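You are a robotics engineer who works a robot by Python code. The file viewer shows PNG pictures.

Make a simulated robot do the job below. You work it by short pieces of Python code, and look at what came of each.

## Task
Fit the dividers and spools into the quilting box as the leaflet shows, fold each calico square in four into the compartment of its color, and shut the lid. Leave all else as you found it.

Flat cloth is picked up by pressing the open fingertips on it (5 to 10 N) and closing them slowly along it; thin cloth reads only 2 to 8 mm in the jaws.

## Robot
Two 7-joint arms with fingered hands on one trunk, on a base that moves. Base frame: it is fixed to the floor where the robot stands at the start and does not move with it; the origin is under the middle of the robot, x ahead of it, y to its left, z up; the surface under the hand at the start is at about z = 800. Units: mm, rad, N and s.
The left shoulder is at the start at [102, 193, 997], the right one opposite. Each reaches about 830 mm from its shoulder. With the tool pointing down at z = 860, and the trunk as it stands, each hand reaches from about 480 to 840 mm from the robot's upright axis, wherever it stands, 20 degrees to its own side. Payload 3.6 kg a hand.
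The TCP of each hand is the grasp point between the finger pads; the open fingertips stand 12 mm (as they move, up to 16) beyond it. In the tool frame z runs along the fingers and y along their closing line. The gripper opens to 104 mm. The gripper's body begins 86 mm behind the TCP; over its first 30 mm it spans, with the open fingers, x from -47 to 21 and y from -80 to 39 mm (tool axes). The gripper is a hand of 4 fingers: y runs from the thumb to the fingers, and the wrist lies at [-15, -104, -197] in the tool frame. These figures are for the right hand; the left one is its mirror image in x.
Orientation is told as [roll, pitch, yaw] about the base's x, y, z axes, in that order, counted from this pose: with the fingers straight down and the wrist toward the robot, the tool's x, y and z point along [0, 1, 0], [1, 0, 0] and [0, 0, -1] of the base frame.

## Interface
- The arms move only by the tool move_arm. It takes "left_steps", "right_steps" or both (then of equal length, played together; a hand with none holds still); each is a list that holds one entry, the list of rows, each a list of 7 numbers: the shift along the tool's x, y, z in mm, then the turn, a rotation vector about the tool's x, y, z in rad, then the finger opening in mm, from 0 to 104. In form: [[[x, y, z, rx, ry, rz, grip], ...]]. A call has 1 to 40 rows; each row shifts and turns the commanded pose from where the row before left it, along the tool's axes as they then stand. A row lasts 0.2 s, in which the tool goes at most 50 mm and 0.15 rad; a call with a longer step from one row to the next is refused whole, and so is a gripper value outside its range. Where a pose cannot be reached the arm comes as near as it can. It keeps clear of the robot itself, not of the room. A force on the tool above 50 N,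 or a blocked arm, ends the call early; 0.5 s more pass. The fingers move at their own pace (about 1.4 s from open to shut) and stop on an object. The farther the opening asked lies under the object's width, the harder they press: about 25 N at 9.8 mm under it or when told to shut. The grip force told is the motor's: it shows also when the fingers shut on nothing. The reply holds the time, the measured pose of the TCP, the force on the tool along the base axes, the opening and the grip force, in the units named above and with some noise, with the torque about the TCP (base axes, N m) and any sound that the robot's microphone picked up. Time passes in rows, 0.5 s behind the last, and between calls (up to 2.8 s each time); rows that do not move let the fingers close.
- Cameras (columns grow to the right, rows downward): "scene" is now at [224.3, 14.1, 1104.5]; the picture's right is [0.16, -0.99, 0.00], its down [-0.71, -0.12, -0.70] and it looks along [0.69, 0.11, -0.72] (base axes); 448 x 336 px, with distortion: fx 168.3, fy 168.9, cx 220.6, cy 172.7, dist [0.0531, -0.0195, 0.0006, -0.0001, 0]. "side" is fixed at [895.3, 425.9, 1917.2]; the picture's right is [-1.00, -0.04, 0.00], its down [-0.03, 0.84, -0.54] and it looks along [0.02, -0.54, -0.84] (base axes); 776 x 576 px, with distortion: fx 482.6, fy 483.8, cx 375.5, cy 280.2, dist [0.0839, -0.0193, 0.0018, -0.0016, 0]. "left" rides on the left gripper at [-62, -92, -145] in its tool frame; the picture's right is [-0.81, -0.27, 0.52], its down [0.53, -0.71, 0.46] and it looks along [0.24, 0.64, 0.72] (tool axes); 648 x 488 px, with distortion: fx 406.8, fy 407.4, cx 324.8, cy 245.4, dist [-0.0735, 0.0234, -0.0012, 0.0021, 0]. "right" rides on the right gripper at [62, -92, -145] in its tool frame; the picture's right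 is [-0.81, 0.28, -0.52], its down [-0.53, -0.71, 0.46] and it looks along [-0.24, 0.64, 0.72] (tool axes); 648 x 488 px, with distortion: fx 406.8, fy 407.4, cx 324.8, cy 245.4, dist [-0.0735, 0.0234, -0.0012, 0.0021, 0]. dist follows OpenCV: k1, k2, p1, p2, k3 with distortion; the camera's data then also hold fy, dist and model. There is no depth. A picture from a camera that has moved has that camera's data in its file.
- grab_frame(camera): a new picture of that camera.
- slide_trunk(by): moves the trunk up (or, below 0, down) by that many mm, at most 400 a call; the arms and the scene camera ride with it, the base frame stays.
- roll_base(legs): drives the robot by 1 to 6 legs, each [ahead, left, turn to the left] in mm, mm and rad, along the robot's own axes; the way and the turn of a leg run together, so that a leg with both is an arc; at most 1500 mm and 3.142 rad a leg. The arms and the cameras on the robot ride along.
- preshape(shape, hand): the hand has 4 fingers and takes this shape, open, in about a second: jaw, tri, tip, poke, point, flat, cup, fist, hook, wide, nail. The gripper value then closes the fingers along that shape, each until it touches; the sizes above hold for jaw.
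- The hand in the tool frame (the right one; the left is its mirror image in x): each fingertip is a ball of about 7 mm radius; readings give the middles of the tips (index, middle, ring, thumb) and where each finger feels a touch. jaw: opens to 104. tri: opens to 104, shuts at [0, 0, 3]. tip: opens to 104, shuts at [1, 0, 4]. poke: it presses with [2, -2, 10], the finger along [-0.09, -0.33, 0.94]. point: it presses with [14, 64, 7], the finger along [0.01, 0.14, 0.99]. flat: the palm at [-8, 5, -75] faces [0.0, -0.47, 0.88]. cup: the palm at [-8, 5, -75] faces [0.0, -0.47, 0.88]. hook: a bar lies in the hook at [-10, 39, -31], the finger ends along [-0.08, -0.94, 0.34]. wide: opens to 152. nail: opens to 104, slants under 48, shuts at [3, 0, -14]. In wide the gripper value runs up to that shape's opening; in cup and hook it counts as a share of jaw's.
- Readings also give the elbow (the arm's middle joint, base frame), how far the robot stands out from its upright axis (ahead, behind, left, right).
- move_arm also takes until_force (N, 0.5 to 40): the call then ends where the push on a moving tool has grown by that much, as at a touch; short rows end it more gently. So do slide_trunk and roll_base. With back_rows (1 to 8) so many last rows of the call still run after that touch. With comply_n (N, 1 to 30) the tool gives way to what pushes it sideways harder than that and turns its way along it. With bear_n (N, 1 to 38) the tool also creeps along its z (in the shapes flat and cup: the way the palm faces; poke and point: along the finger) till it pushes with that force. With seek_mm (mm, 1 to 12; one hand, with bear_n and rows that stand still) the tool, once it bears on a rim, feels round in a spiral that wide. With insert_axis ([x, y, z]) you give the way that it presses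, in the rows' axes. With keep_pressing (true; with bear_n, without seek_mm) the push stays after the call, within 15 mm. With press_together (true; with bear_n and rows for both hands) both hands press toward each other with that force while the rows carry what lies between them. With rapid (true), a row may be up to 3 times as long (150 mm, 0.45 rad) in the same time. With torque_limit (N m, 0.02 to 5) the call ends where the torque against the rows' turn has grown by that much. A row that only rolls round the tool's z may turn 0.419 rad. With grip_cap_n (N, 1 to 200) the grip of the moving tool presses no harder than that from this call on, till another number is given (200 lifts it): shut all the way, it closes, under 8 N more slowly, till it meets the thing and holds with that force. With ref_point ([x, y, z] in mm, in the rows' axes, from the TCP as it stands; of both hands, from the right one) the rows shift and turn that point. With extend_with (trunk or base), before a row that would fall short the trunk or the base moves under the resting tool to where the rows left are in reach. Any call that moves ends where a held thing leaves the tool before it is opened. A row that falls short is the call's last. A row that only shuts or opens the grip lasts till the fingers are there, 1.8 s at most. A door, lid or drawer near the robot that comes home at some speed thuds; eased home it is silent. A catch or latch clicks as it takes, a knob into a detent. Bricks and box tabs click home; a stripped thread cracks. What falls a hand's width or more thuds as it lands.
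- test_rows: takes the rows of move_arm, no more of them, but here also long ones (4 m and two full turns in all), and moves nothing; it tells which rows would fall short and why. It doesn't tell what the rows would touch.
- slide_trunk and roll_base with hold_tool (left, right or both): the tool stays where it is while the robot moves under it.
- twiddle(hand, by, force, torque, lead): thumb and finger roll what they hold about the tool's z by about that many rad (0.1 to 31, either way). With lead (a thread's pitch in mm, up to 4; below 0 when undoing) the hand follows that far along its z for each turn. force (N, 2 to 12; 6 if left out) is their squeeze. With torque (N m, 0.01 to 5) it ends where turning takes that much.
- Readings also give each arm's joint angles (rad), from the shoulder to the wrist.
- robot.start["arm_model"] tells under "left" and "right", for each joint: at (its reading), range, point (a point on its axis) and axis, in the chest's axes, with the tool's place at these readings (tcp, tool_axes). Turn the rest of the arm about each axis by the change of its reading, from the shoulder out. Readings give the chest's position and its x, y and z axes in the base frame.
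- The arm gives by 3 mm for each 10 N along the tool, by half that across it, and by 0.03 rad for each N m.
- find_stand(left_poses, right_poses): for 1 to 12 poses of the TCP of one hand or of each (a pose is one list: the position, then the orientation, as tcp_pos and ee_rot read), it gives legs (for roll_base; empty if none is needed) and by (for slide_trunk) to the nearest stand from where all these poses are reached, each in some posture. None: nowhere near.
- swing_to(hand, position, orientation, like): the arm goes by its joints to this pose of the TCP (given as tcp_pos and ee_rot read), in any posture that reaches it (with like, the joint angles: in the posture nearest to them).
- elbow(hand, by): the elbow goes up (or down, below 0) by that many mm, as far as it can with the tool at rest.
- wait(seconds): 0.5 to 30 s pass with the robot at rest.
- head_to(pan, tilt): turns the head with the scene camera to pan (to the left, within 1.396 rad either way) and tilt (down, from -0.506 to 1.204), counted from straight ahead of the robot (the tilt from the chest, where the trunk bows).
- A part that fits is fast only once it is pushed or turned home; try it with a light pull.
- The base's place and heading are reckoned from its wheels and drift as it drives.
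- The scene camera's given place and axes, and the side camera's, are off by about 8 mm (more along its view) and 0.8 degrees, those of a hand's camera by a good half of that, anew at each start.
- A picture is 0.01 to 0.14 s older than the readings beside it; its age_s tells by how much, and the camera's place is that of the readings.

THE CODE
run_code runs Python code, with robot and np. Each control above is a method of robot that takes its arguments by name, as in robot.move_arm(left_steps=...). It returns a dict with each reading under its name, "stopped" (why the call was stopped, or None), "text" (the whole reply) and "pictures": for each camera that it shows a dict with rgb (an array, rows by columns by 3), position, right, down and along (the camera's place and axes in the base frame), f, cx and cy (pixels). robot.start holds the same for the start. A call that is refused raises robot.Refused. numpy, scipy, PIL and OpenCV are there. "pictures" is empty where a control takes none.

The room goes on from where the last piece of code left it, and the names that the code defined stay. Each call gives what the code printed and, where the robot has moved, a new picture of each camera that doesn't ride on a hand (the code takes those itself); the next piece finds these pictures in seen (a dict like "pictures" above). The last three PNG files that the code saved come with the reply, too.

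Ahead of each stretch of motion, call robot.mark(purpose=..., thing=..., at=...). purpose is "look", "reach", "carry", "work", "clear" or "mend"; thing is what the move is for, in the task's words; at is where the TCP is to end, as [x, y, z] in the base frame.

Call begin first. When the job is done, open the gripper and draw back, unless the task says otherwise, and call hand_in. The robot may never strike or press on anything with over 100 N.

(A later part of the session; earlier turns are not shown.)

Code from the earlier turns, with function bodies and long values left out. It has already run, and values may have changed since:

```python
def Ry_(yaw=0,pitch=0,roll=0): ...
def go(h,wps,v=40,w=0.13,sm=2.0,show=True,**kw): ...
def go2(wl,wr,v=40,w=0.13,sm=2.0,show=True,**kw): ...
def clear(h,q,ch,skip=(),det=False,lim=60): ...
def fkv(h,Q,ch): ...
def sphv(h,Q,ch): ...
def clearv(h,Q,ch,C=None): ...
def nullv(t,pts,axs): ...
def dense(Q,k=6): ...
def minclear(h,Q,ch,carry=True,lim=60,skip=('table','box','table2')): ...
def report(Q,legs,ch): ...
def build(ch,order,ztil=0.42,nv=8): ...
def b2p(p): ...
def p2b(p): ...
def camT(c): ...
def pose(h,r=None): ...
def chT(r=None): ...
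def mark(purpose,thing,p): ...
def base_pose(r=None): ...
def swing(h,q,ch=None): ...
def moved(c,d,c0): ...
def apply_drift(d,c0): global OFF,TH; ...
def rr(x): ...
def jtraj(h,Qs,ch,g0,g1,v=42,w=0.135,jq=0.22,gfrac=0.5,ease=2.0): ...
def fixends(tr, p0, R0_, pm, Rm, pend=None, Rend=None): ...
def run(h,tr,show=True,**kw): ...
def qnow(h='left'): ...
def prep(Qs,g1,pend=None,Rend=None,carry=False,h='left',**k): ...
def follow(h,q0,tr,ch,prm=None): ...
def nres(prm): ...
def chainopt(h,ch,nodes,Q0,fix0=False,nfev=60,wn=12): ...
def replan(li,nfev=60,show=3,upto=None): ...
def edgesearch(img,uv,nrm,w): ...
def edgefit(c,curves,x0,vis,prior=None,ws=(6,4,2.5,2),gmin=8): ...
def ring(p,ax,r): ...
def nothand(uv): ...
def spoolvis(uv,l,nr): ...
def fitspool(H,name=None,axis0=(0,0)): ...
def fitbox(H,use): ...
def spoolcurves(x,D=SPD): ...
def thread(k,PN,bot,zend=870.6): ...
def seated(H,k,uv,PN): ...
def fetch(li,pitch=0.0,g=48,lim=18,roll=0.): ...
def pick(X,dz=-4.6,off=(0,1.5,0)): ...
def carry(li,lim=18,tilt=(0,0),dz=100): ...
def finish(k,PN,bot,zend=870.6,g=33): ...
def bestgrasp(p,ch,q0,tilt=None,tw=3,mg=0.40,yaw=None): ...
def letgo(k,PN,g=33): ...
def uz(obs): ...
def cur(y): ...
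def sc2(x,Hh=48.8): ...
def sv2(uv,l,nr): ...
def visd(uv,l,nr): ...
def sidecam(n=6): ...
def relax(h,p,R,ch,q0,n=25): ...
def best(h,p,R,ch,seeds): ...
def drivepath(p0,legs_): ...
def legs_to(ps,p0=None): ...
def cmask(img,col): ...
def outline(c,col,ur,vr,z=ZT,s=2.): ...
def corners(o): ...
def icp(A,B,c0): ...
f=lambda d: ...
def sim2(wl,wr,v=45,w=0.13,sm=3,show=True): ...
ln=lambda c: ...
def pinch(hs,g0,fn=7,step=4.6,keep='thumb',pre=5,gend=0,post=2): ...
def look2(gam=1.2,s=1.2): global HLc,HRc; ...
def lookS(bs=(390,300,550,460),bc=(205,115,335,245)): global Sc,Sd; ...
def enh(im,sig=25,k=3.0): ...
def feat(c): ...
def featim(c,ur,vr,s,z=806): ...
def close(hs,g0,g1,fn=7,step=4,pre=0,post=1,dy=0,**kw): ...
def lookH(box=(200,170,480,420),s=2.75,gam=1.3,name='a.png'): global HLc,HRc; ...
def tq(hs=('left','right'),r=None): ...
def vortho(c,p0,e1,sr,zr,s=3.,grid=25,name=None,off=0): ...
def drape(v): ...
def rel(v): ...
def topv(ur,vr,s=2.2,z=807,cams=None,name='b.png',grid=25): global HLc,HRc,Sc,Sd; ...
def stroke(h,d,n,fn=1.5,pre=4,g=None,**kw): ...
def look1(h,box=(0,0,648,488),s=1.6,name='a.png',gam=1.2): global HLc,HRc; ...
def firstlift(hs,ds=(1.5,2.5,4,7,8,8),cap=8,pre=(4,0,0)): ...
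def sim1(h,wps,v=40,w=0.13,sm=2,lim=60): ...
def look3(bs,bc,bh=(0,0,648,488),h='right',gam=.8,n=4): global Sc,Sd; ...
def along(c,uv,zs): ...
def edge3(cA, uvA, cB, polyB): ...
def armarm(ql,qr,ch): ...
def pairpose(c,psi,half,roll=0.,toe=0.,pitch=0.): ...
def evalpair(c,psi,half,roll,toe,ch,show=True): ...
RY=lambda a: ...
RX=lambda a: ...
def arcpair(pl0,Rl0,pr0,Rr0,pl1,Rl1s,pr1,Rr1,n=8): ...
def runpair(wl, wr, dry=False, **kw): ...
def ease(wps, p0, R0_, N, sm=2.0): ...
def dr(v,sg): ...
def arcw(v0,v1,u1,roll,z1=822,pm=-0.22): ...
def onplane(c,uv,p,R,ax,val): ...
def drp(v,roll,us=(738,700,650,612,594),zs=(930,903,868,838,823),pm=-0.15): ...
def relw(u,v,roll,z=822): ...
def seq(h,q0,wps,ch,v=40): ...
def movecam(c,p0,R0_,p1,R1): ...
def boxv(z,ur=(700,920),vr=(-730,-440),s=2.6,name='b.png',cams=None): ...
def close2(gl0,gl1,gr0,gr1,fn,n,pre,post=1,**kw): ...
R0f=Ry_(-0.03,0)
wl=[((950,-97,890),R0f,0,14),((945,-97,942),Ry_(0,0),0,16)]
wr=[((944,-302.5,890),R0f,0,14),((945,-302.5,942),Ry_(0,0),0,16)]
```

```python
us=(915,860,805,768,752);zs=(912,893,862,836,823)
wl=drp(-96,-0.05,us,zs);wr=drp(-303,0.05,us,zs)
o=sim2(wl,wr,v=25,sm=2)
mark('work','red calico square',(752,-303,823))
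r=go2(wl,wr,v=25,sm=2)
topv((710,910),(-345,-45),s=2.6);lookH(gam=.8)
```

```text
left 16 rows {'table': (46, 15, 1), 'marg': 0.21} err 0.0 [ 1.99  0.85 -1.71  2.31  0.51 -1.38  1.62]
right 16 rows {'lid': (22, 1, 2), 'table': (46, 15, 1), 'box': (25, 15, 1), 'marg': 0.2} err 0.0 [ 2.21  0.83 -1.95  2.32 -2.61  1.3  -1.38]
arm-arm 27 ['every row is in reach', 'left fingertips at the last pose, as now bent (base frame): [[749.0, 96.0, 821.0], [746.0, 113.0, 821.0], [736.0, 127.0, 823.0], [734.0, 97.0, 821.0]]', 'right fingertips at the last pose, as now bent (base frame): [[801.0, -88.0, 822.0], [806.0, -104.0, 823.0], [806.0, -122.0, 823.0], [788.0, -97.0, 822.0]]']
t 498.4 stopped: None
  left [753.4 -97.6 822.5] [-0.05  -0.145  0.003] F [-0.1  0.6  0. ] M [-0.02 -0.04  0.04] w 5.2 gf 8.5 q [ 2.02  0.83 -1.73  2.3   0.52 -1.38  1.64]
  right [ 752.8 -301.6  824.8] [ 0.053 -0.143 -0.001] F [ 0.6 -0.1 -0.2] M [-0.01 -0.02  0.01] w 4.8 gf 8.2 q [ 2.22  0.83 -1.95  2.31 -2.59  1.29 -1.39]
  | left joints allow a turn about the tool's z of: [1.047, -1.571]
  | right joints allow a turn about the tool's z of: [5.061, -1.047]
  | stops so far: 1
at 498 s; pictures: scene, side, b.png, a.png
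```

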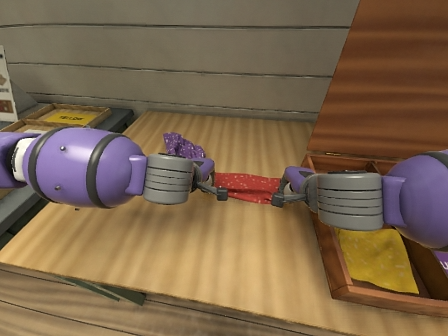

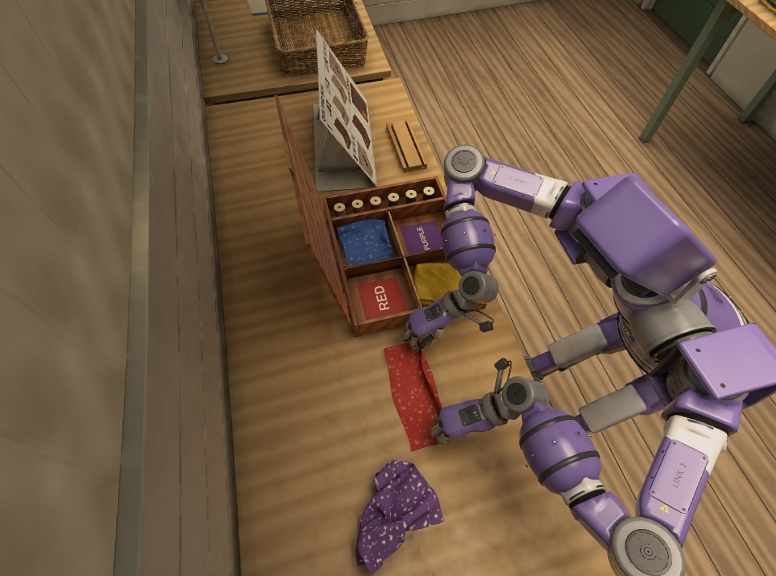

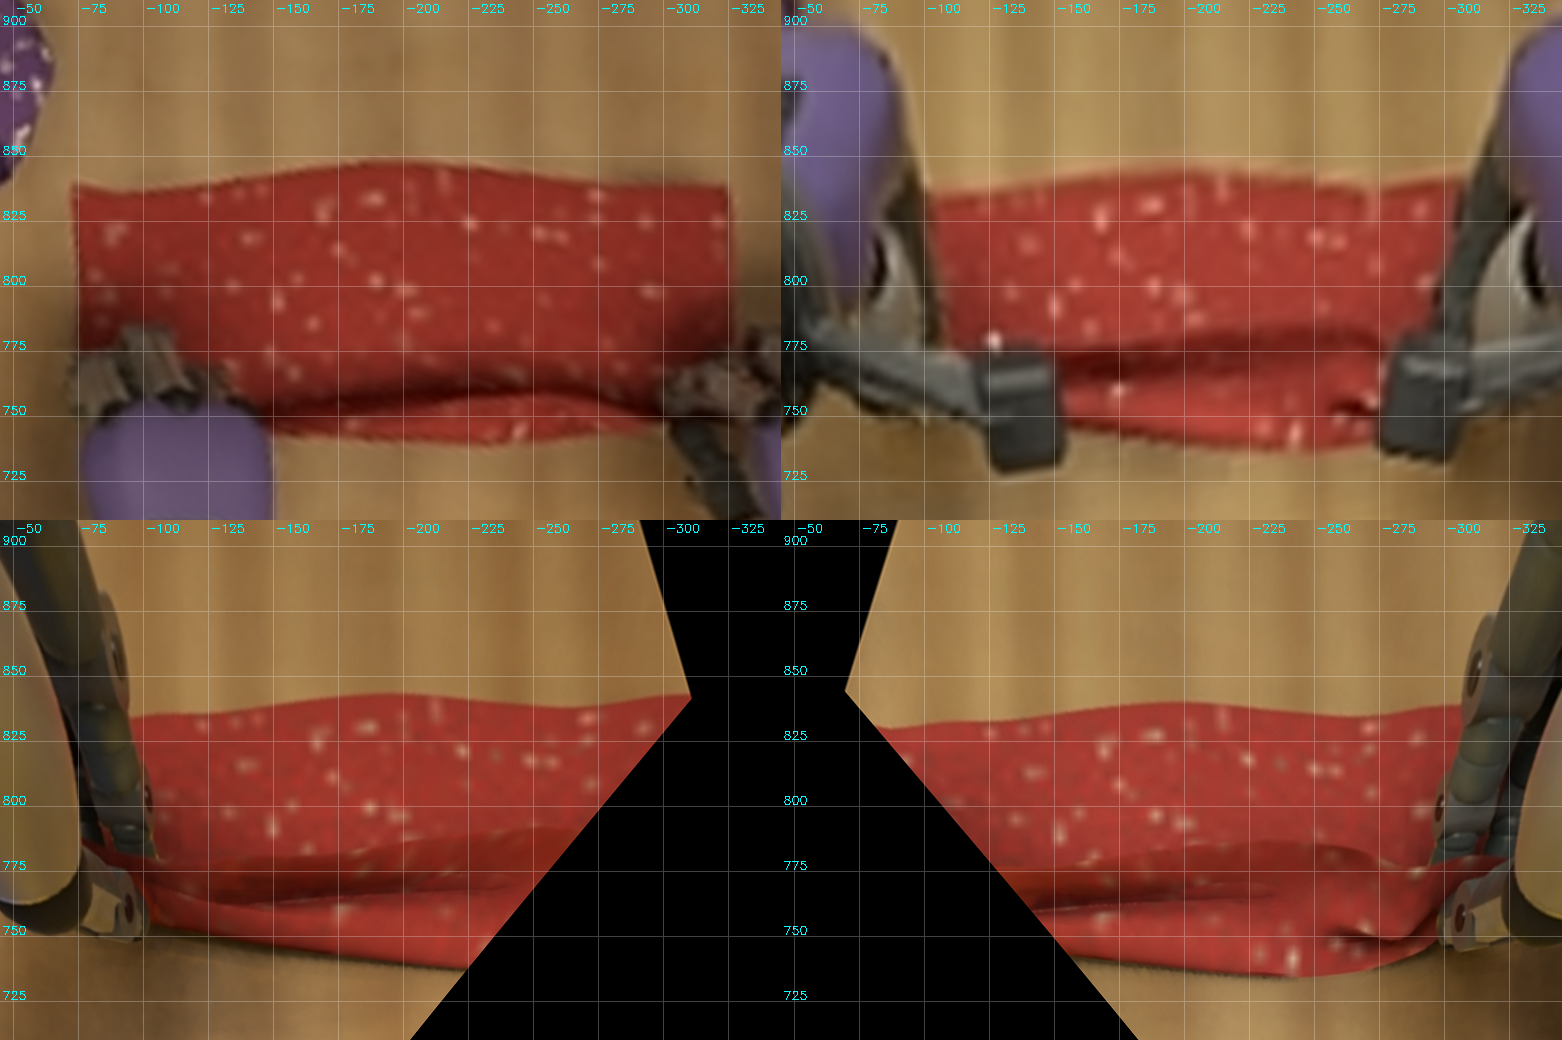

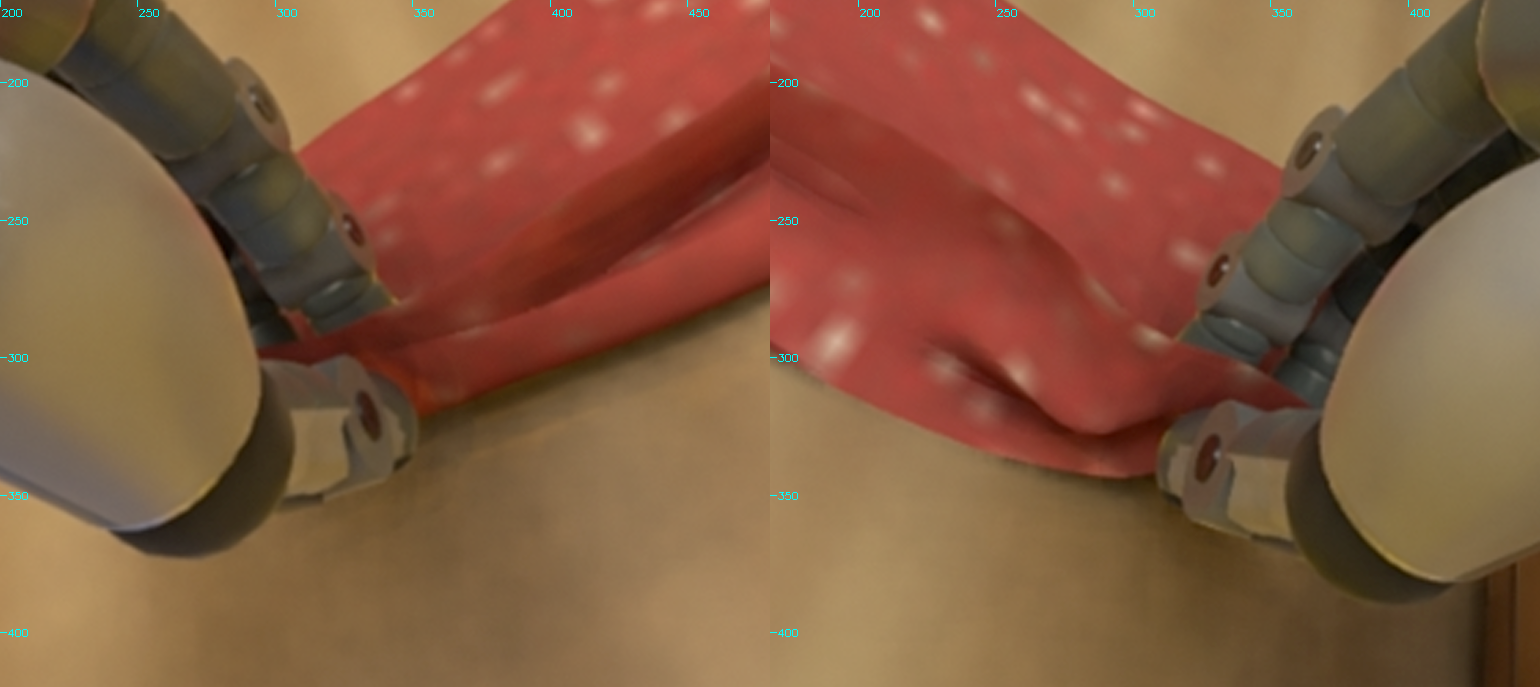

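```python
def relw2(u,v,roll,z=821): return [((u-2,v,z),None,14,1.0),((u-16,v,z-1),None,30,4),((u-42,v,z-1),None,34,7),((u-42,v,866),Ry_(0,-0.08,roll),34,16)]
wl=relw2(752,-96,-0.05);wr=relw2(752,-303,0.05)
o=sim2(wl,wr,v=40,sm=2)
mark('clear','red calico square',(710,-303,866))
r=go2(wl,wr,v=40,sm=2)
topv((690,890),(-345,-45),s=2.6);look2(gam=.8)
```

```text
left 15 rows {'table': (43, 9, 1), 'marg': 0.06} err 0.0 [ 2.11  0.88 -1.65  2.45  0.74 -1.5   1.64]
right 15 rows {'table': (43, 8, 1), 'box': (24, 8, 1), 'marg': 0.05} err 0.0 [ 2.41  0.85 -1.97  2.46 -2.37  1.35 -1.35]
arm-arm 42 ['every row is in reach', 'left fingertips at the last pose, as now bent (base frame): [[709.0, 85.0, 863.0], [705.0, 101.0, 864.0], [696.0, 115.0, 865.0], [693.0, 85.0, 864.0]]', 'right fingertips at the last pose, as now bent (base frame): [[760.0, -99.0, 865.0], [766.0, -115.0, 865.0], [765.0, -132.0, 866.0], [747.0, -108.0, 865.0]]']
t 501.9 stopped: None
  left [710.9 -97.8 866.1] [-0.053 -0.08   0.004] F [-0.3  0.4 -0.1] M [-0.04  0.    0.  ] w 32.1 gf 0.0 q [ 2.1   0.86 -1.64  2.44  0.73 -1.5   1.64]
  right [ 709.5 -301.9  866.6] [ 0.047 -0.079  0.002] F [0.5 0.6 0.3] M [0.02 0.01 0.01] w 34.9 gf 0.1 q [ 2.33  0.87 -1.88  2.46 -2.38  1.39 -1.4 ]
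  | left joints allow a turn about the tool's z of: [4.363, -1.396]
  | right joints allow a turn about the tool's z of: [5.061, -1.047]
  | stops so far: 1
at 502 s; pictures: scene, side, b.png, a.png
```

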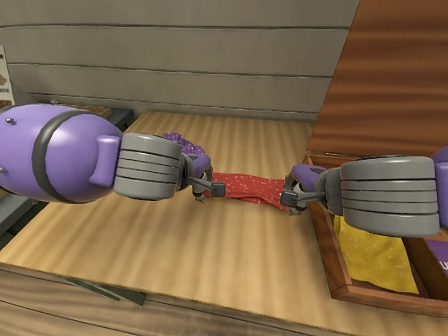

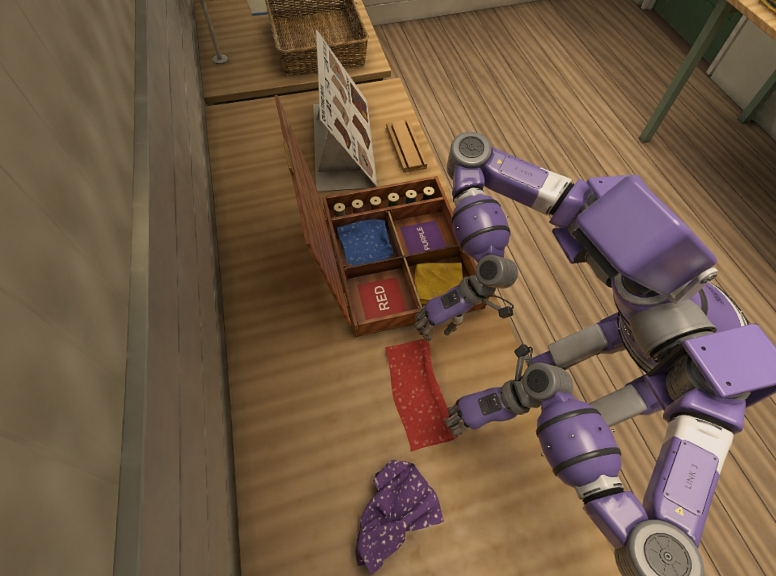

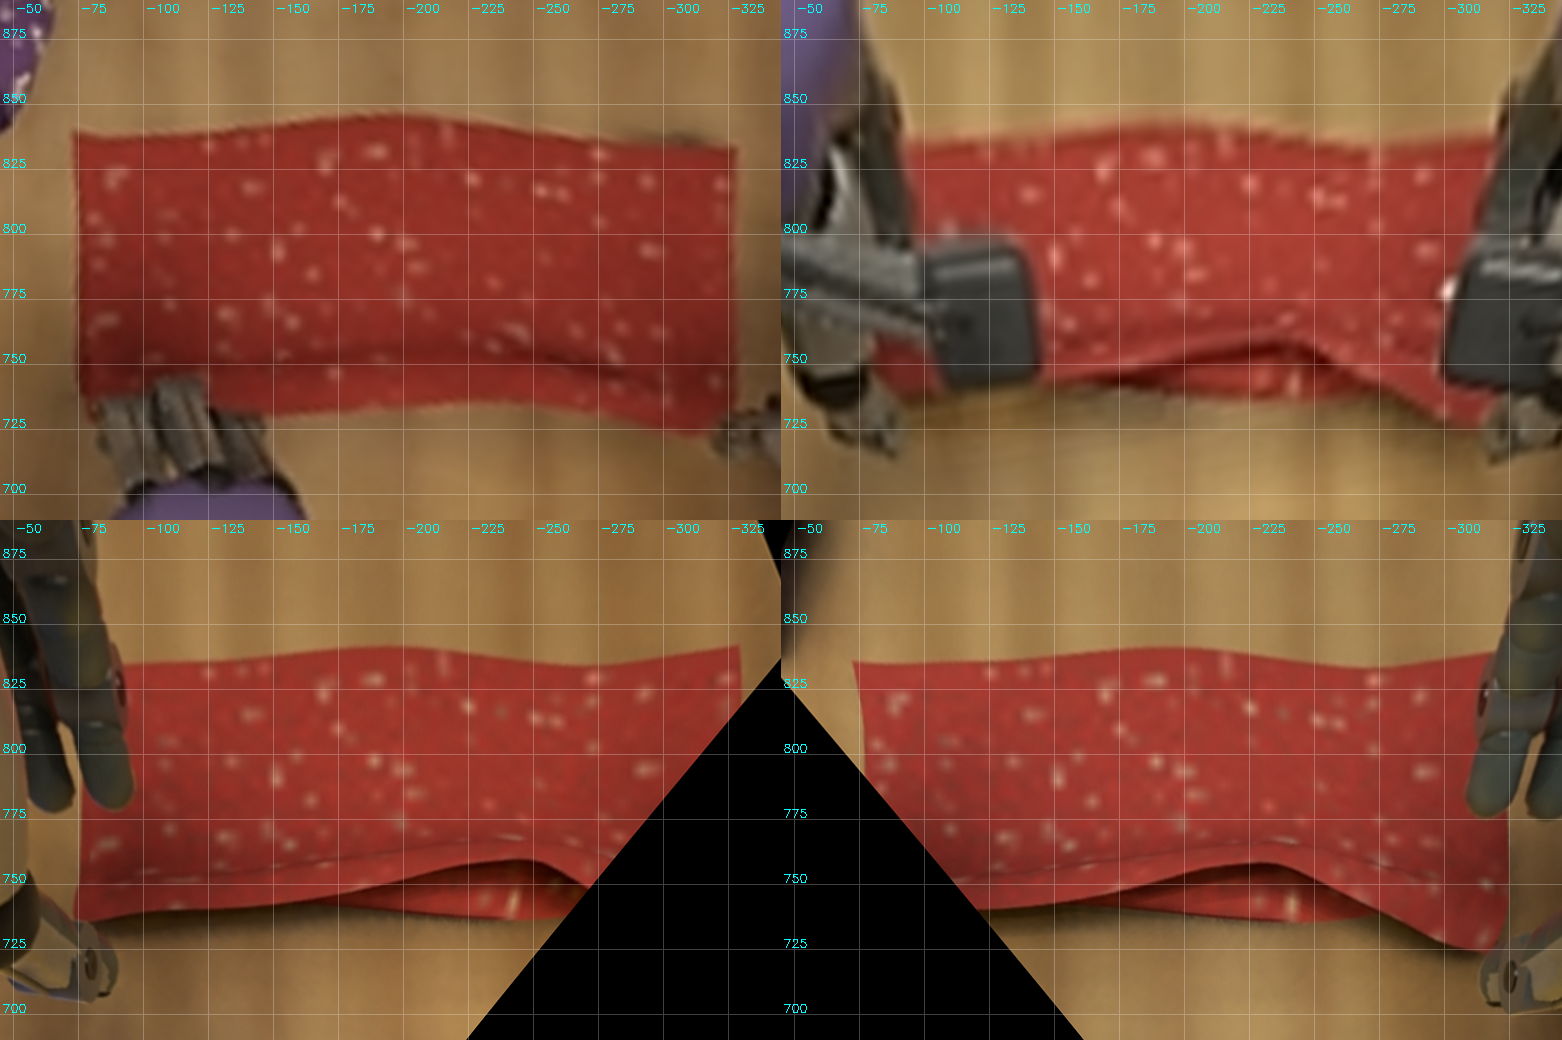

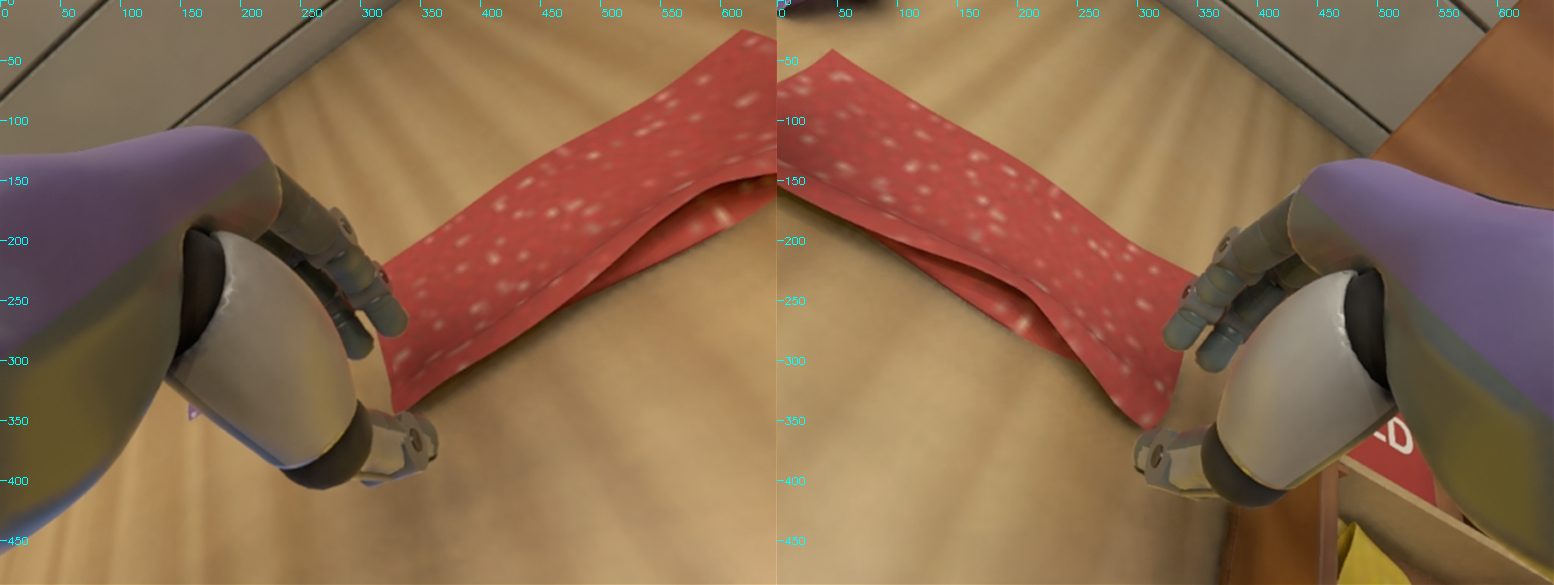

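```python
Rf2=Ry_(-1.59,-0.004)
wl=[((740,0,900),Ry_(0,0),34,45),((790,150,915),Ry_(0,0),40,22)]
wr=[((728,-290,885),Ry_(-0.35,0),40,40),((765,-206,866),Ry_(-1.46,0),62,26),((768,-200.5,844),Rf2,62,16),((768,-200.5,828),Rf2,62,8)]
o=sim2(wl,wr,v=40,sm=2)
```

```text
left 17 rows {'marg': 0.07} err 0.0 [ 2.24  1.37 -1.57  1.95  1.24 -1.1   0.65]
right 17 rows {'table': (50, 16, 1), 'box': (50, 0, 1), 'marg': 0.07} err 0.1 [ 2.44 -0.11 -2.18  1.32 -1.28  1.68 -0.29]
arm-arm 42 ['every row is in reach', 'left fingertips at the last pose, as now bent (base frame): [[731.0, 348.0, 911.0], [726.0, 364.0, 911.0], [722.0, 380.0, 915.0], [683.0, 340.0, 912.0]]', 'right fingertips at the last pose, as now bent (base frame): [[793.0, -15.0, 826.0], [777.0, -19.0, 826.0], [760.0, -23.0, 829.0], [775.0, 30.0, 827.0]]']
at 502 s; pictures: scene, side
```

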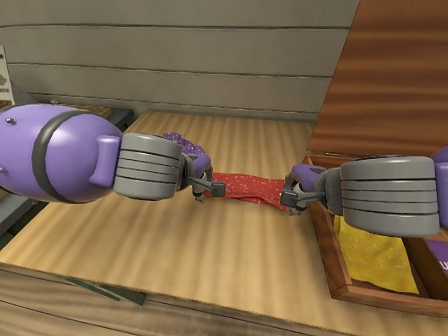

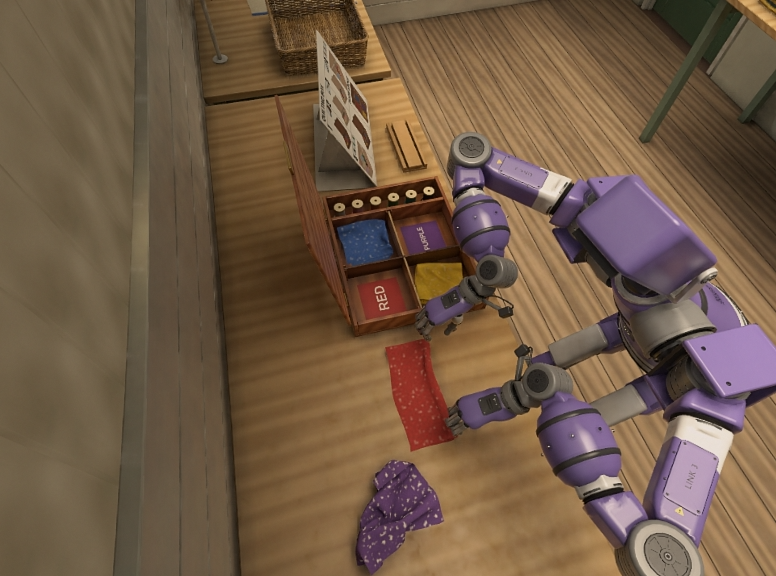

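```python
mark('reach','red calico square',(768,-200.5,828))
r=go2(wl,wr,v=40,sm=2)
if not r['stopped']:
    mark('work','red calico square',(768,-200.5,812))
    r=close(['right'],62,16,fn=6.5,step=3.3,pre=6,keep_pressing=True,grip_cap_n=9)
look3((350,310,510,470),(190,130,330,240),h='right',gam=0.8)
```

```text
t 505.7 stopped: None
  left [792.4 147.5 915.8] [-0.004  0.002 -0.   ] F [-0.2 -0.1  0.2] M [-0.01 -0.01  0.01] w 38.4 gf 0.0 q [ 2.23  1.36 -1.56  1.94  1.24 -1.11  0.65]
  right [ 769.4 -199.6  831. ] [-0.005 -0.004 -1.592] F [0.7 0.1 0. ] M [-0.01 -0.02 -0.02] w 59.8 gf 0.1 q [ 2.27 -0.03 -1.92  1.3  -1.52  1.89 -0.26]
  | left joints allow a turn about the tool's z of: [3.142, -2.793]
  | right joints allow a turn about the tool's z of: [3.491, -2.443]
  | stops so far: 1
t 511.2 stopped: None
  right [ 769.5 -201.2  811.3] [-0.004 -0.008 -1.593] F [-0.5 -1.2  7.5] M [-0.1   0.06  0.03] w 15.5 gf 5.6 q [ 2.24 -0.04 -1.94  1.29 -1.54  1.87 -0.26]
  | right joints allow a turn about the tool's z of: [3.491, -2.618]
  | stops so far: 1
  tips right [[6.0, 10.7, 2.7], [-11.4, 17.2, 3.6], [-27.9, 13.6, 0.3], [0.3, -4.9, 1.0]] mean F [0.16, -0.64, 4.41]
at 511 s; pictures: scene, side, b.png, a.png
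```

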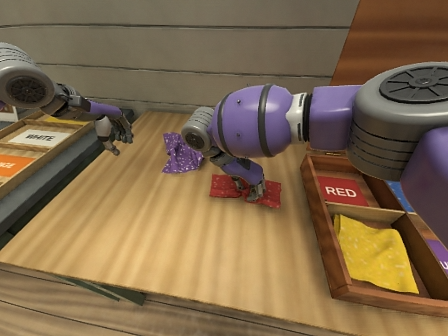

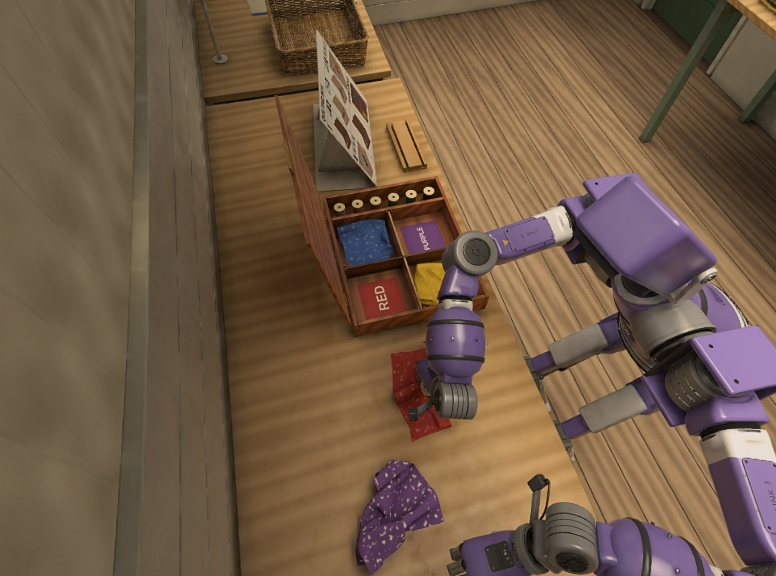

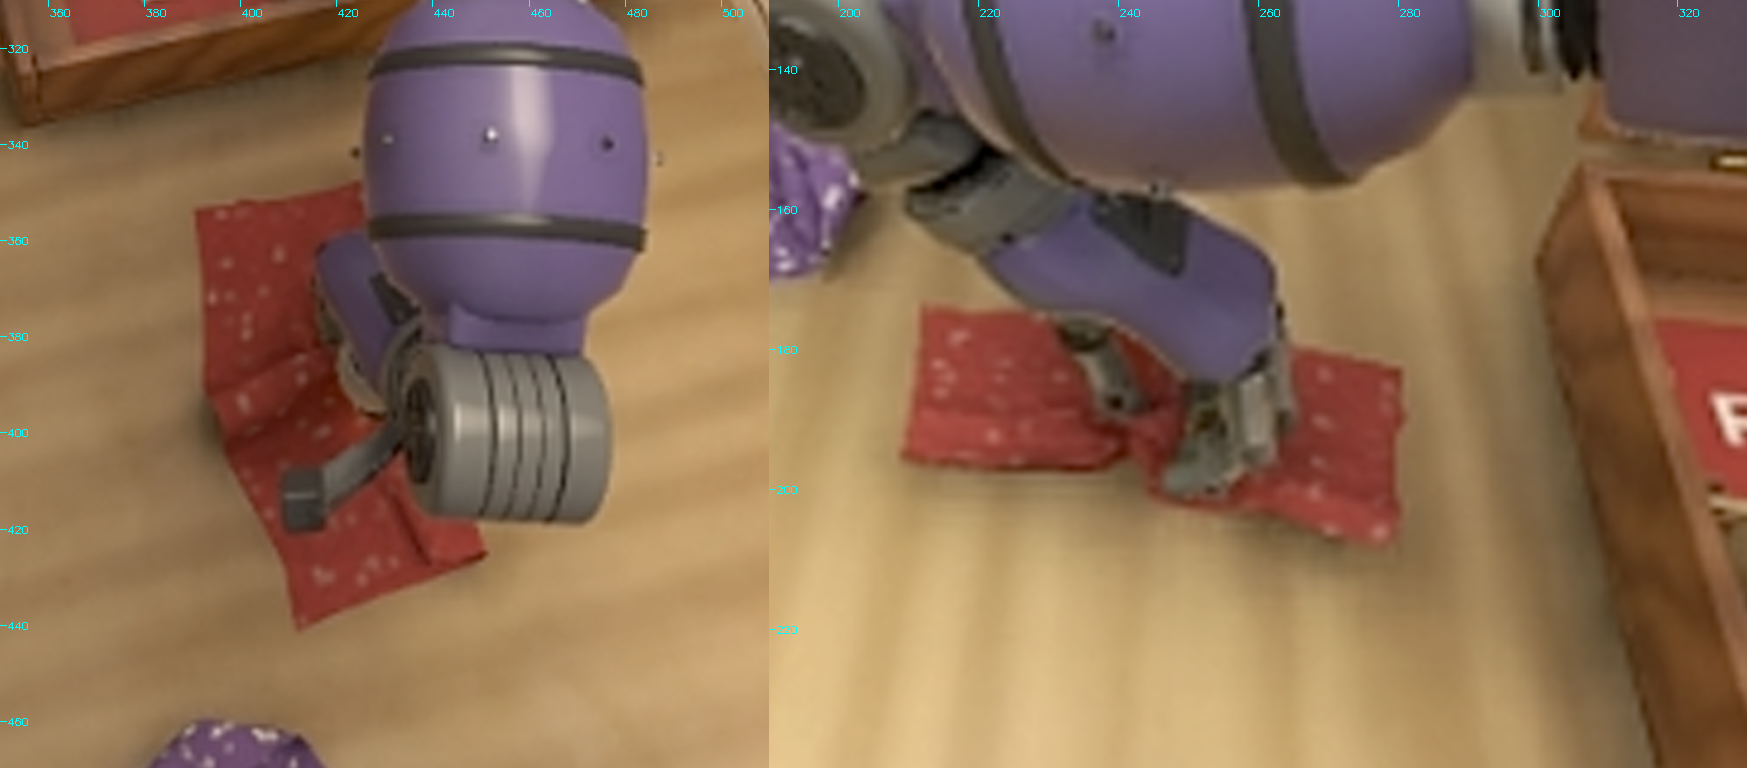

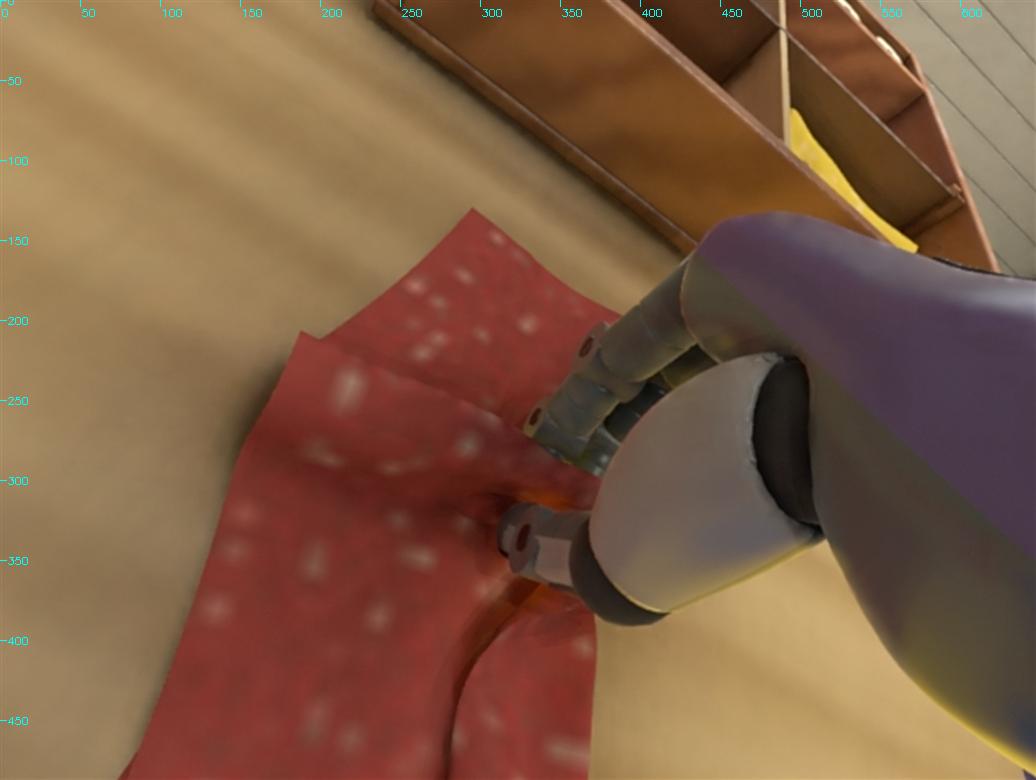

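```python
mark('work','red calico square',(769,-201,843))
r=firstlift(['right'],pre=(10,5,0,0),cap=9)
look3((350,310,510,470),(190,130,330,240),h='right',gam=0.8)
```

```text
t 513.7 stopped: None
  right [ 767.5 -200.5  838.8] [-0.004 -0.004 -1.591] F [ 0.4 -0.   0.3] M [-0.02 -0.   -0.03] w 14.2 gf 8.8 q [ 2.29 -0.02 -1.91  1.32 -1.51  1.9  -0.26]
  | right joints allow a turn about the tool's z of: [3.491, -2.443]
  | stops so far: 1
  tips right [[5.7, 10.1, 2.3], [-10.6, 14.5, 2.6], [-27.7, 10.5, 0.5], [0.8, -4.3, 0.0]]
at 514 s; pictures: scene, side, b.png, a.png
```

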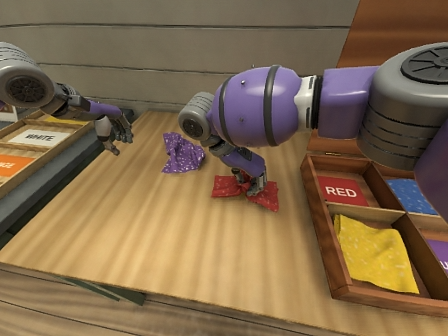

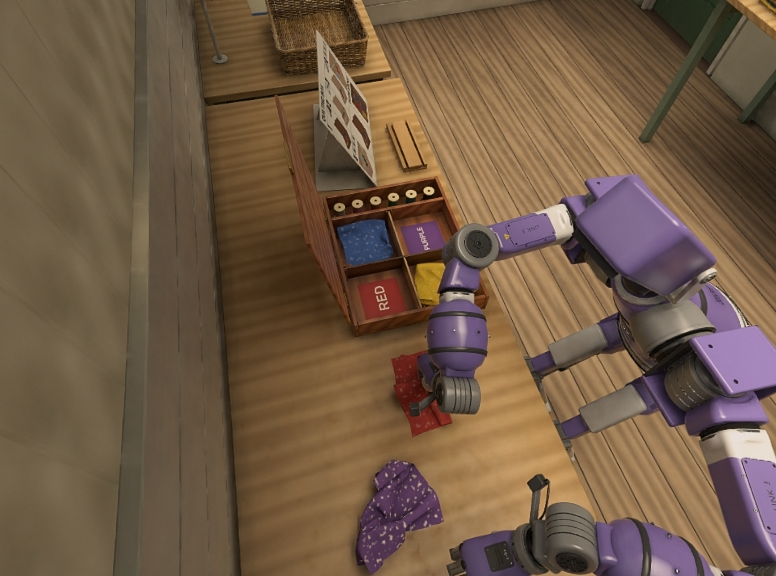

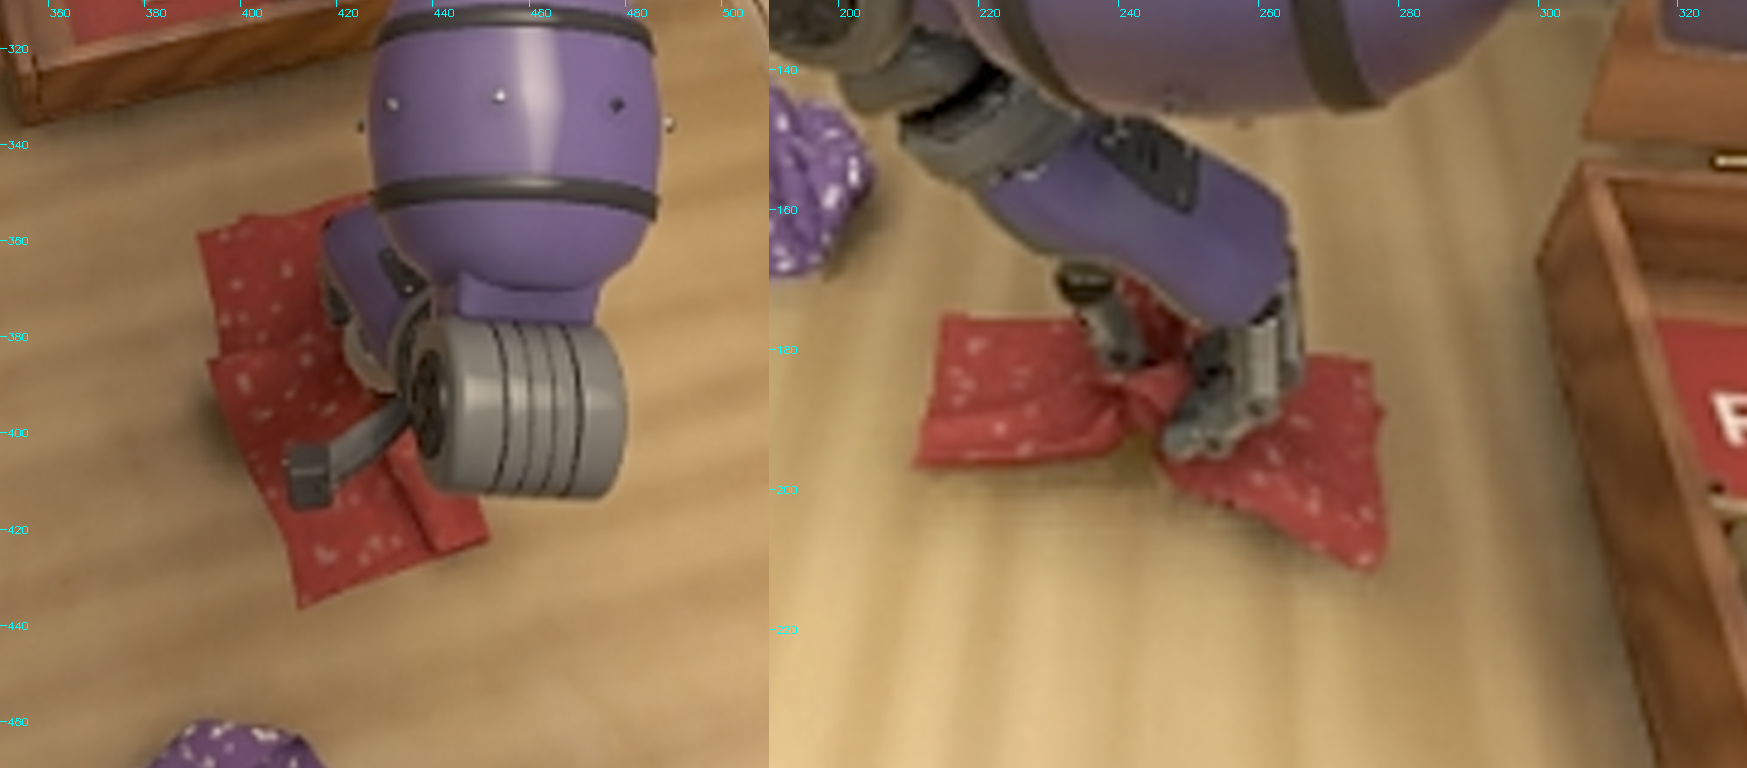

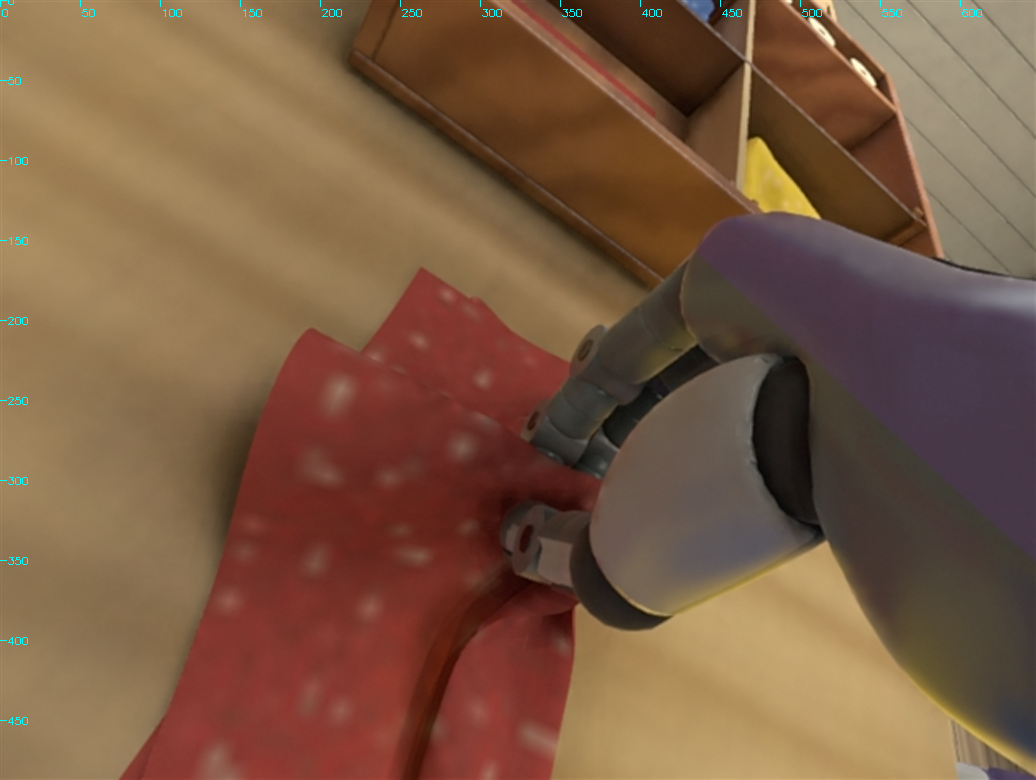

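```python
mark('carry','red calico square',(780,-240,950))
wr=[((769,-201,905),Rf2,0,14),((780,-240,950),Ry_(-1.57),0,16)]
Q=sim1('right',wr)
r=go('right',wr)
look3((350,290,510,450),(200,110,340,230),h='right',gam=0.8)
```

```text
right 11 rows {'self': (41, 5, 18), 'marg': 0.18} err 0.2 [ 2.73  0.   -2.18  1.4  -1.15  1.76 -0.47] arm-arm 110 | every row is in reach
t 516.3 stopped: None
  right [ 781.2 -239.4  950.6] [-0.002 -0.003 -1.573] F [-0.5 -0.6 -0.4] M [0.02 0.   0.  ] w 14.2 gf 8.8 q [ 2.61  0.07 -2.    1.39 -1.3   1.9  -0.42]
  | right joints allow a turn about the tool's z of: [3.316, -2.443]
  | stops so far: 1
at 517 s; pictures: scene, side, b.png, a.png
```

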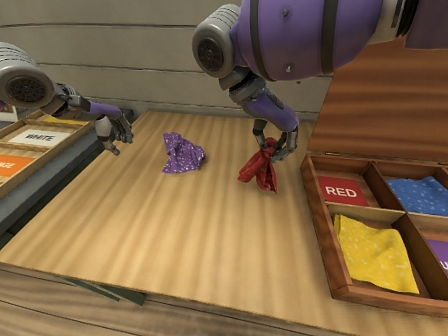

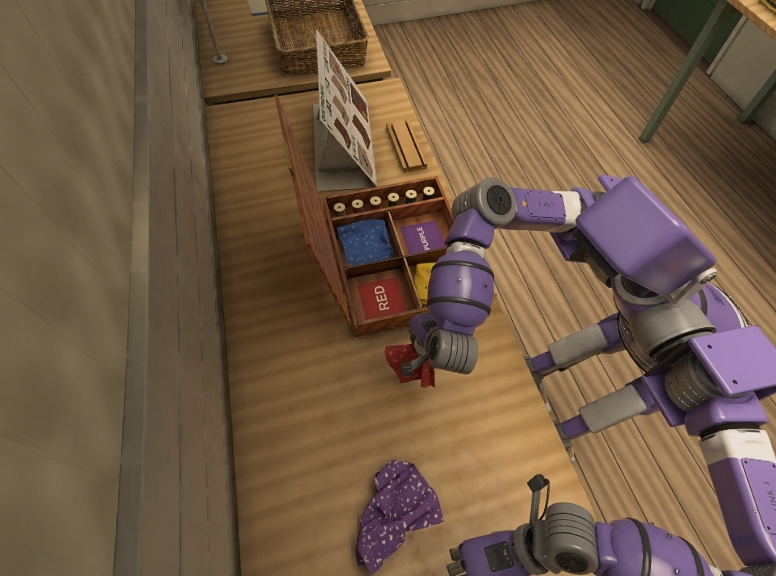

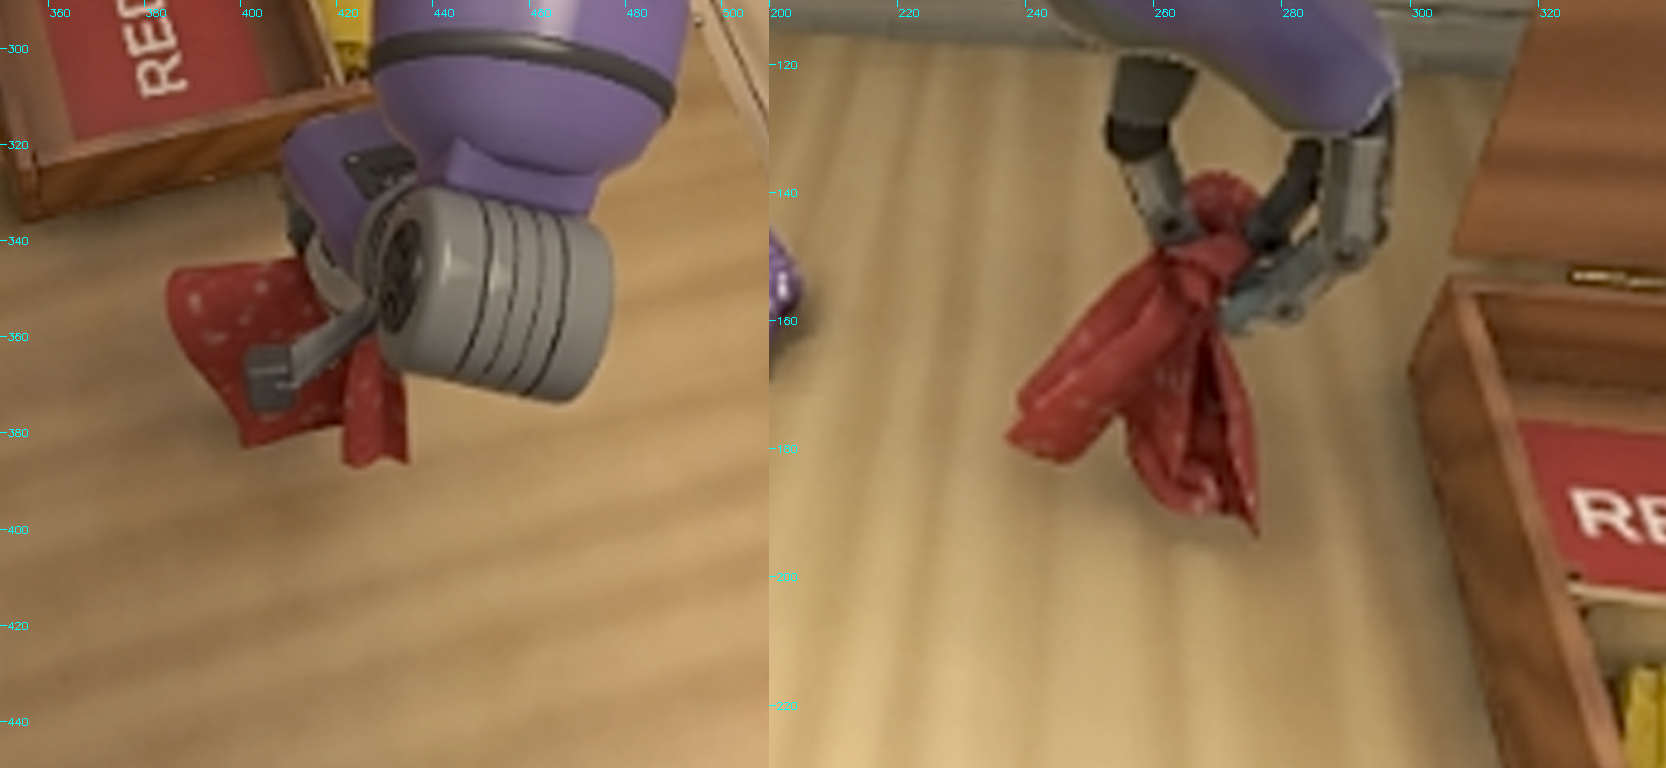

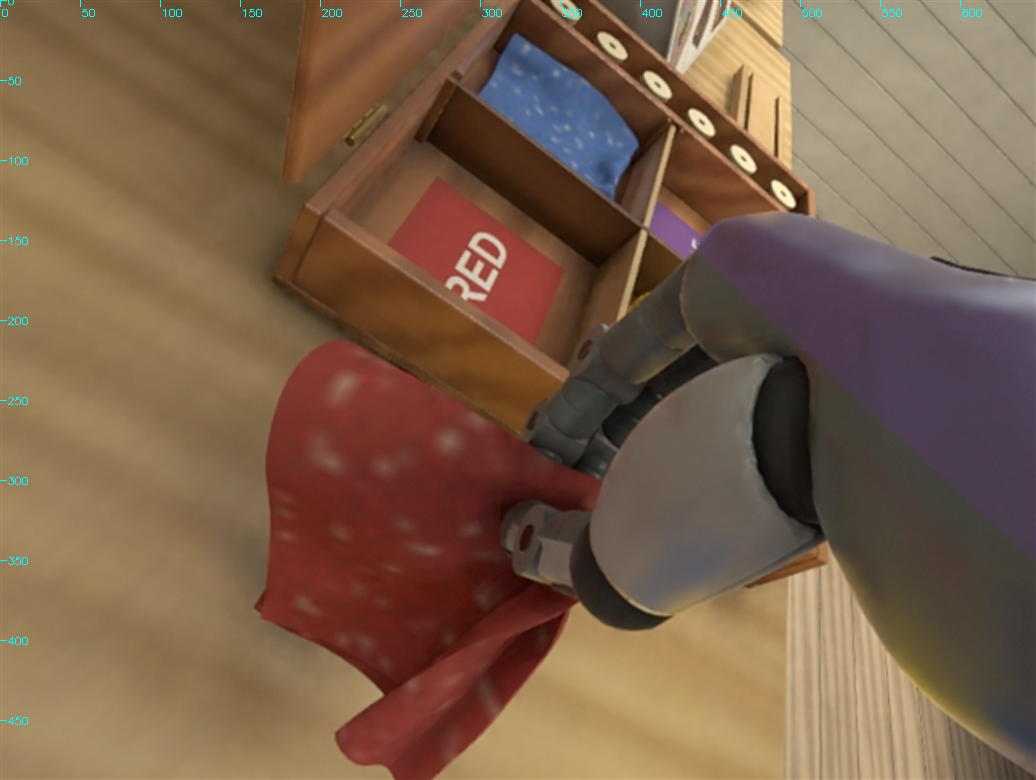

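```python
Y=Ry_(-1.58)
wr=[((790,-310,938),Y,0,24),((793,-385,905),Y,0,16),((793,-450,888),Y,0,12)]
Q=sim1('right',wr+[((793,-492,848),Y,0,12)])
mark('carry','red calico square',(793,-450,888))
r=go('right',wr)
look3((320,220,460,360),(280,120,410,240),h='right',gam=0.8);boxv(850,vr=(-570,-330),s=3,name='c.png')
```

```text
right 21 rows {'lid': (44, 20, 7), 'box': (8, 20, 1), 'marg': 0.18} err 0.1 [ 2.52  0.7  -2.21  1.71 -1.73  1.67 -0.63] arm-arm 173 | every row is in reach
t 520.0 stopped: None
  right [ 794.2 -449.1  887.5] [-0.001 -0.003 -1.58 ] F [-0.6  0.5  0.1] M [0.01 0.01 0.  ] w 14.1 gf 8.4 q [ 2.61  0.6  -2.2   1.7  -1.6   1.72 -0.59]
  | right joints allow a turn about the tool's z of: [4.014, -2.094]
  | stops so far: 1
at 521 s; pictures: scene, side, b.png, a.png, c.png
```

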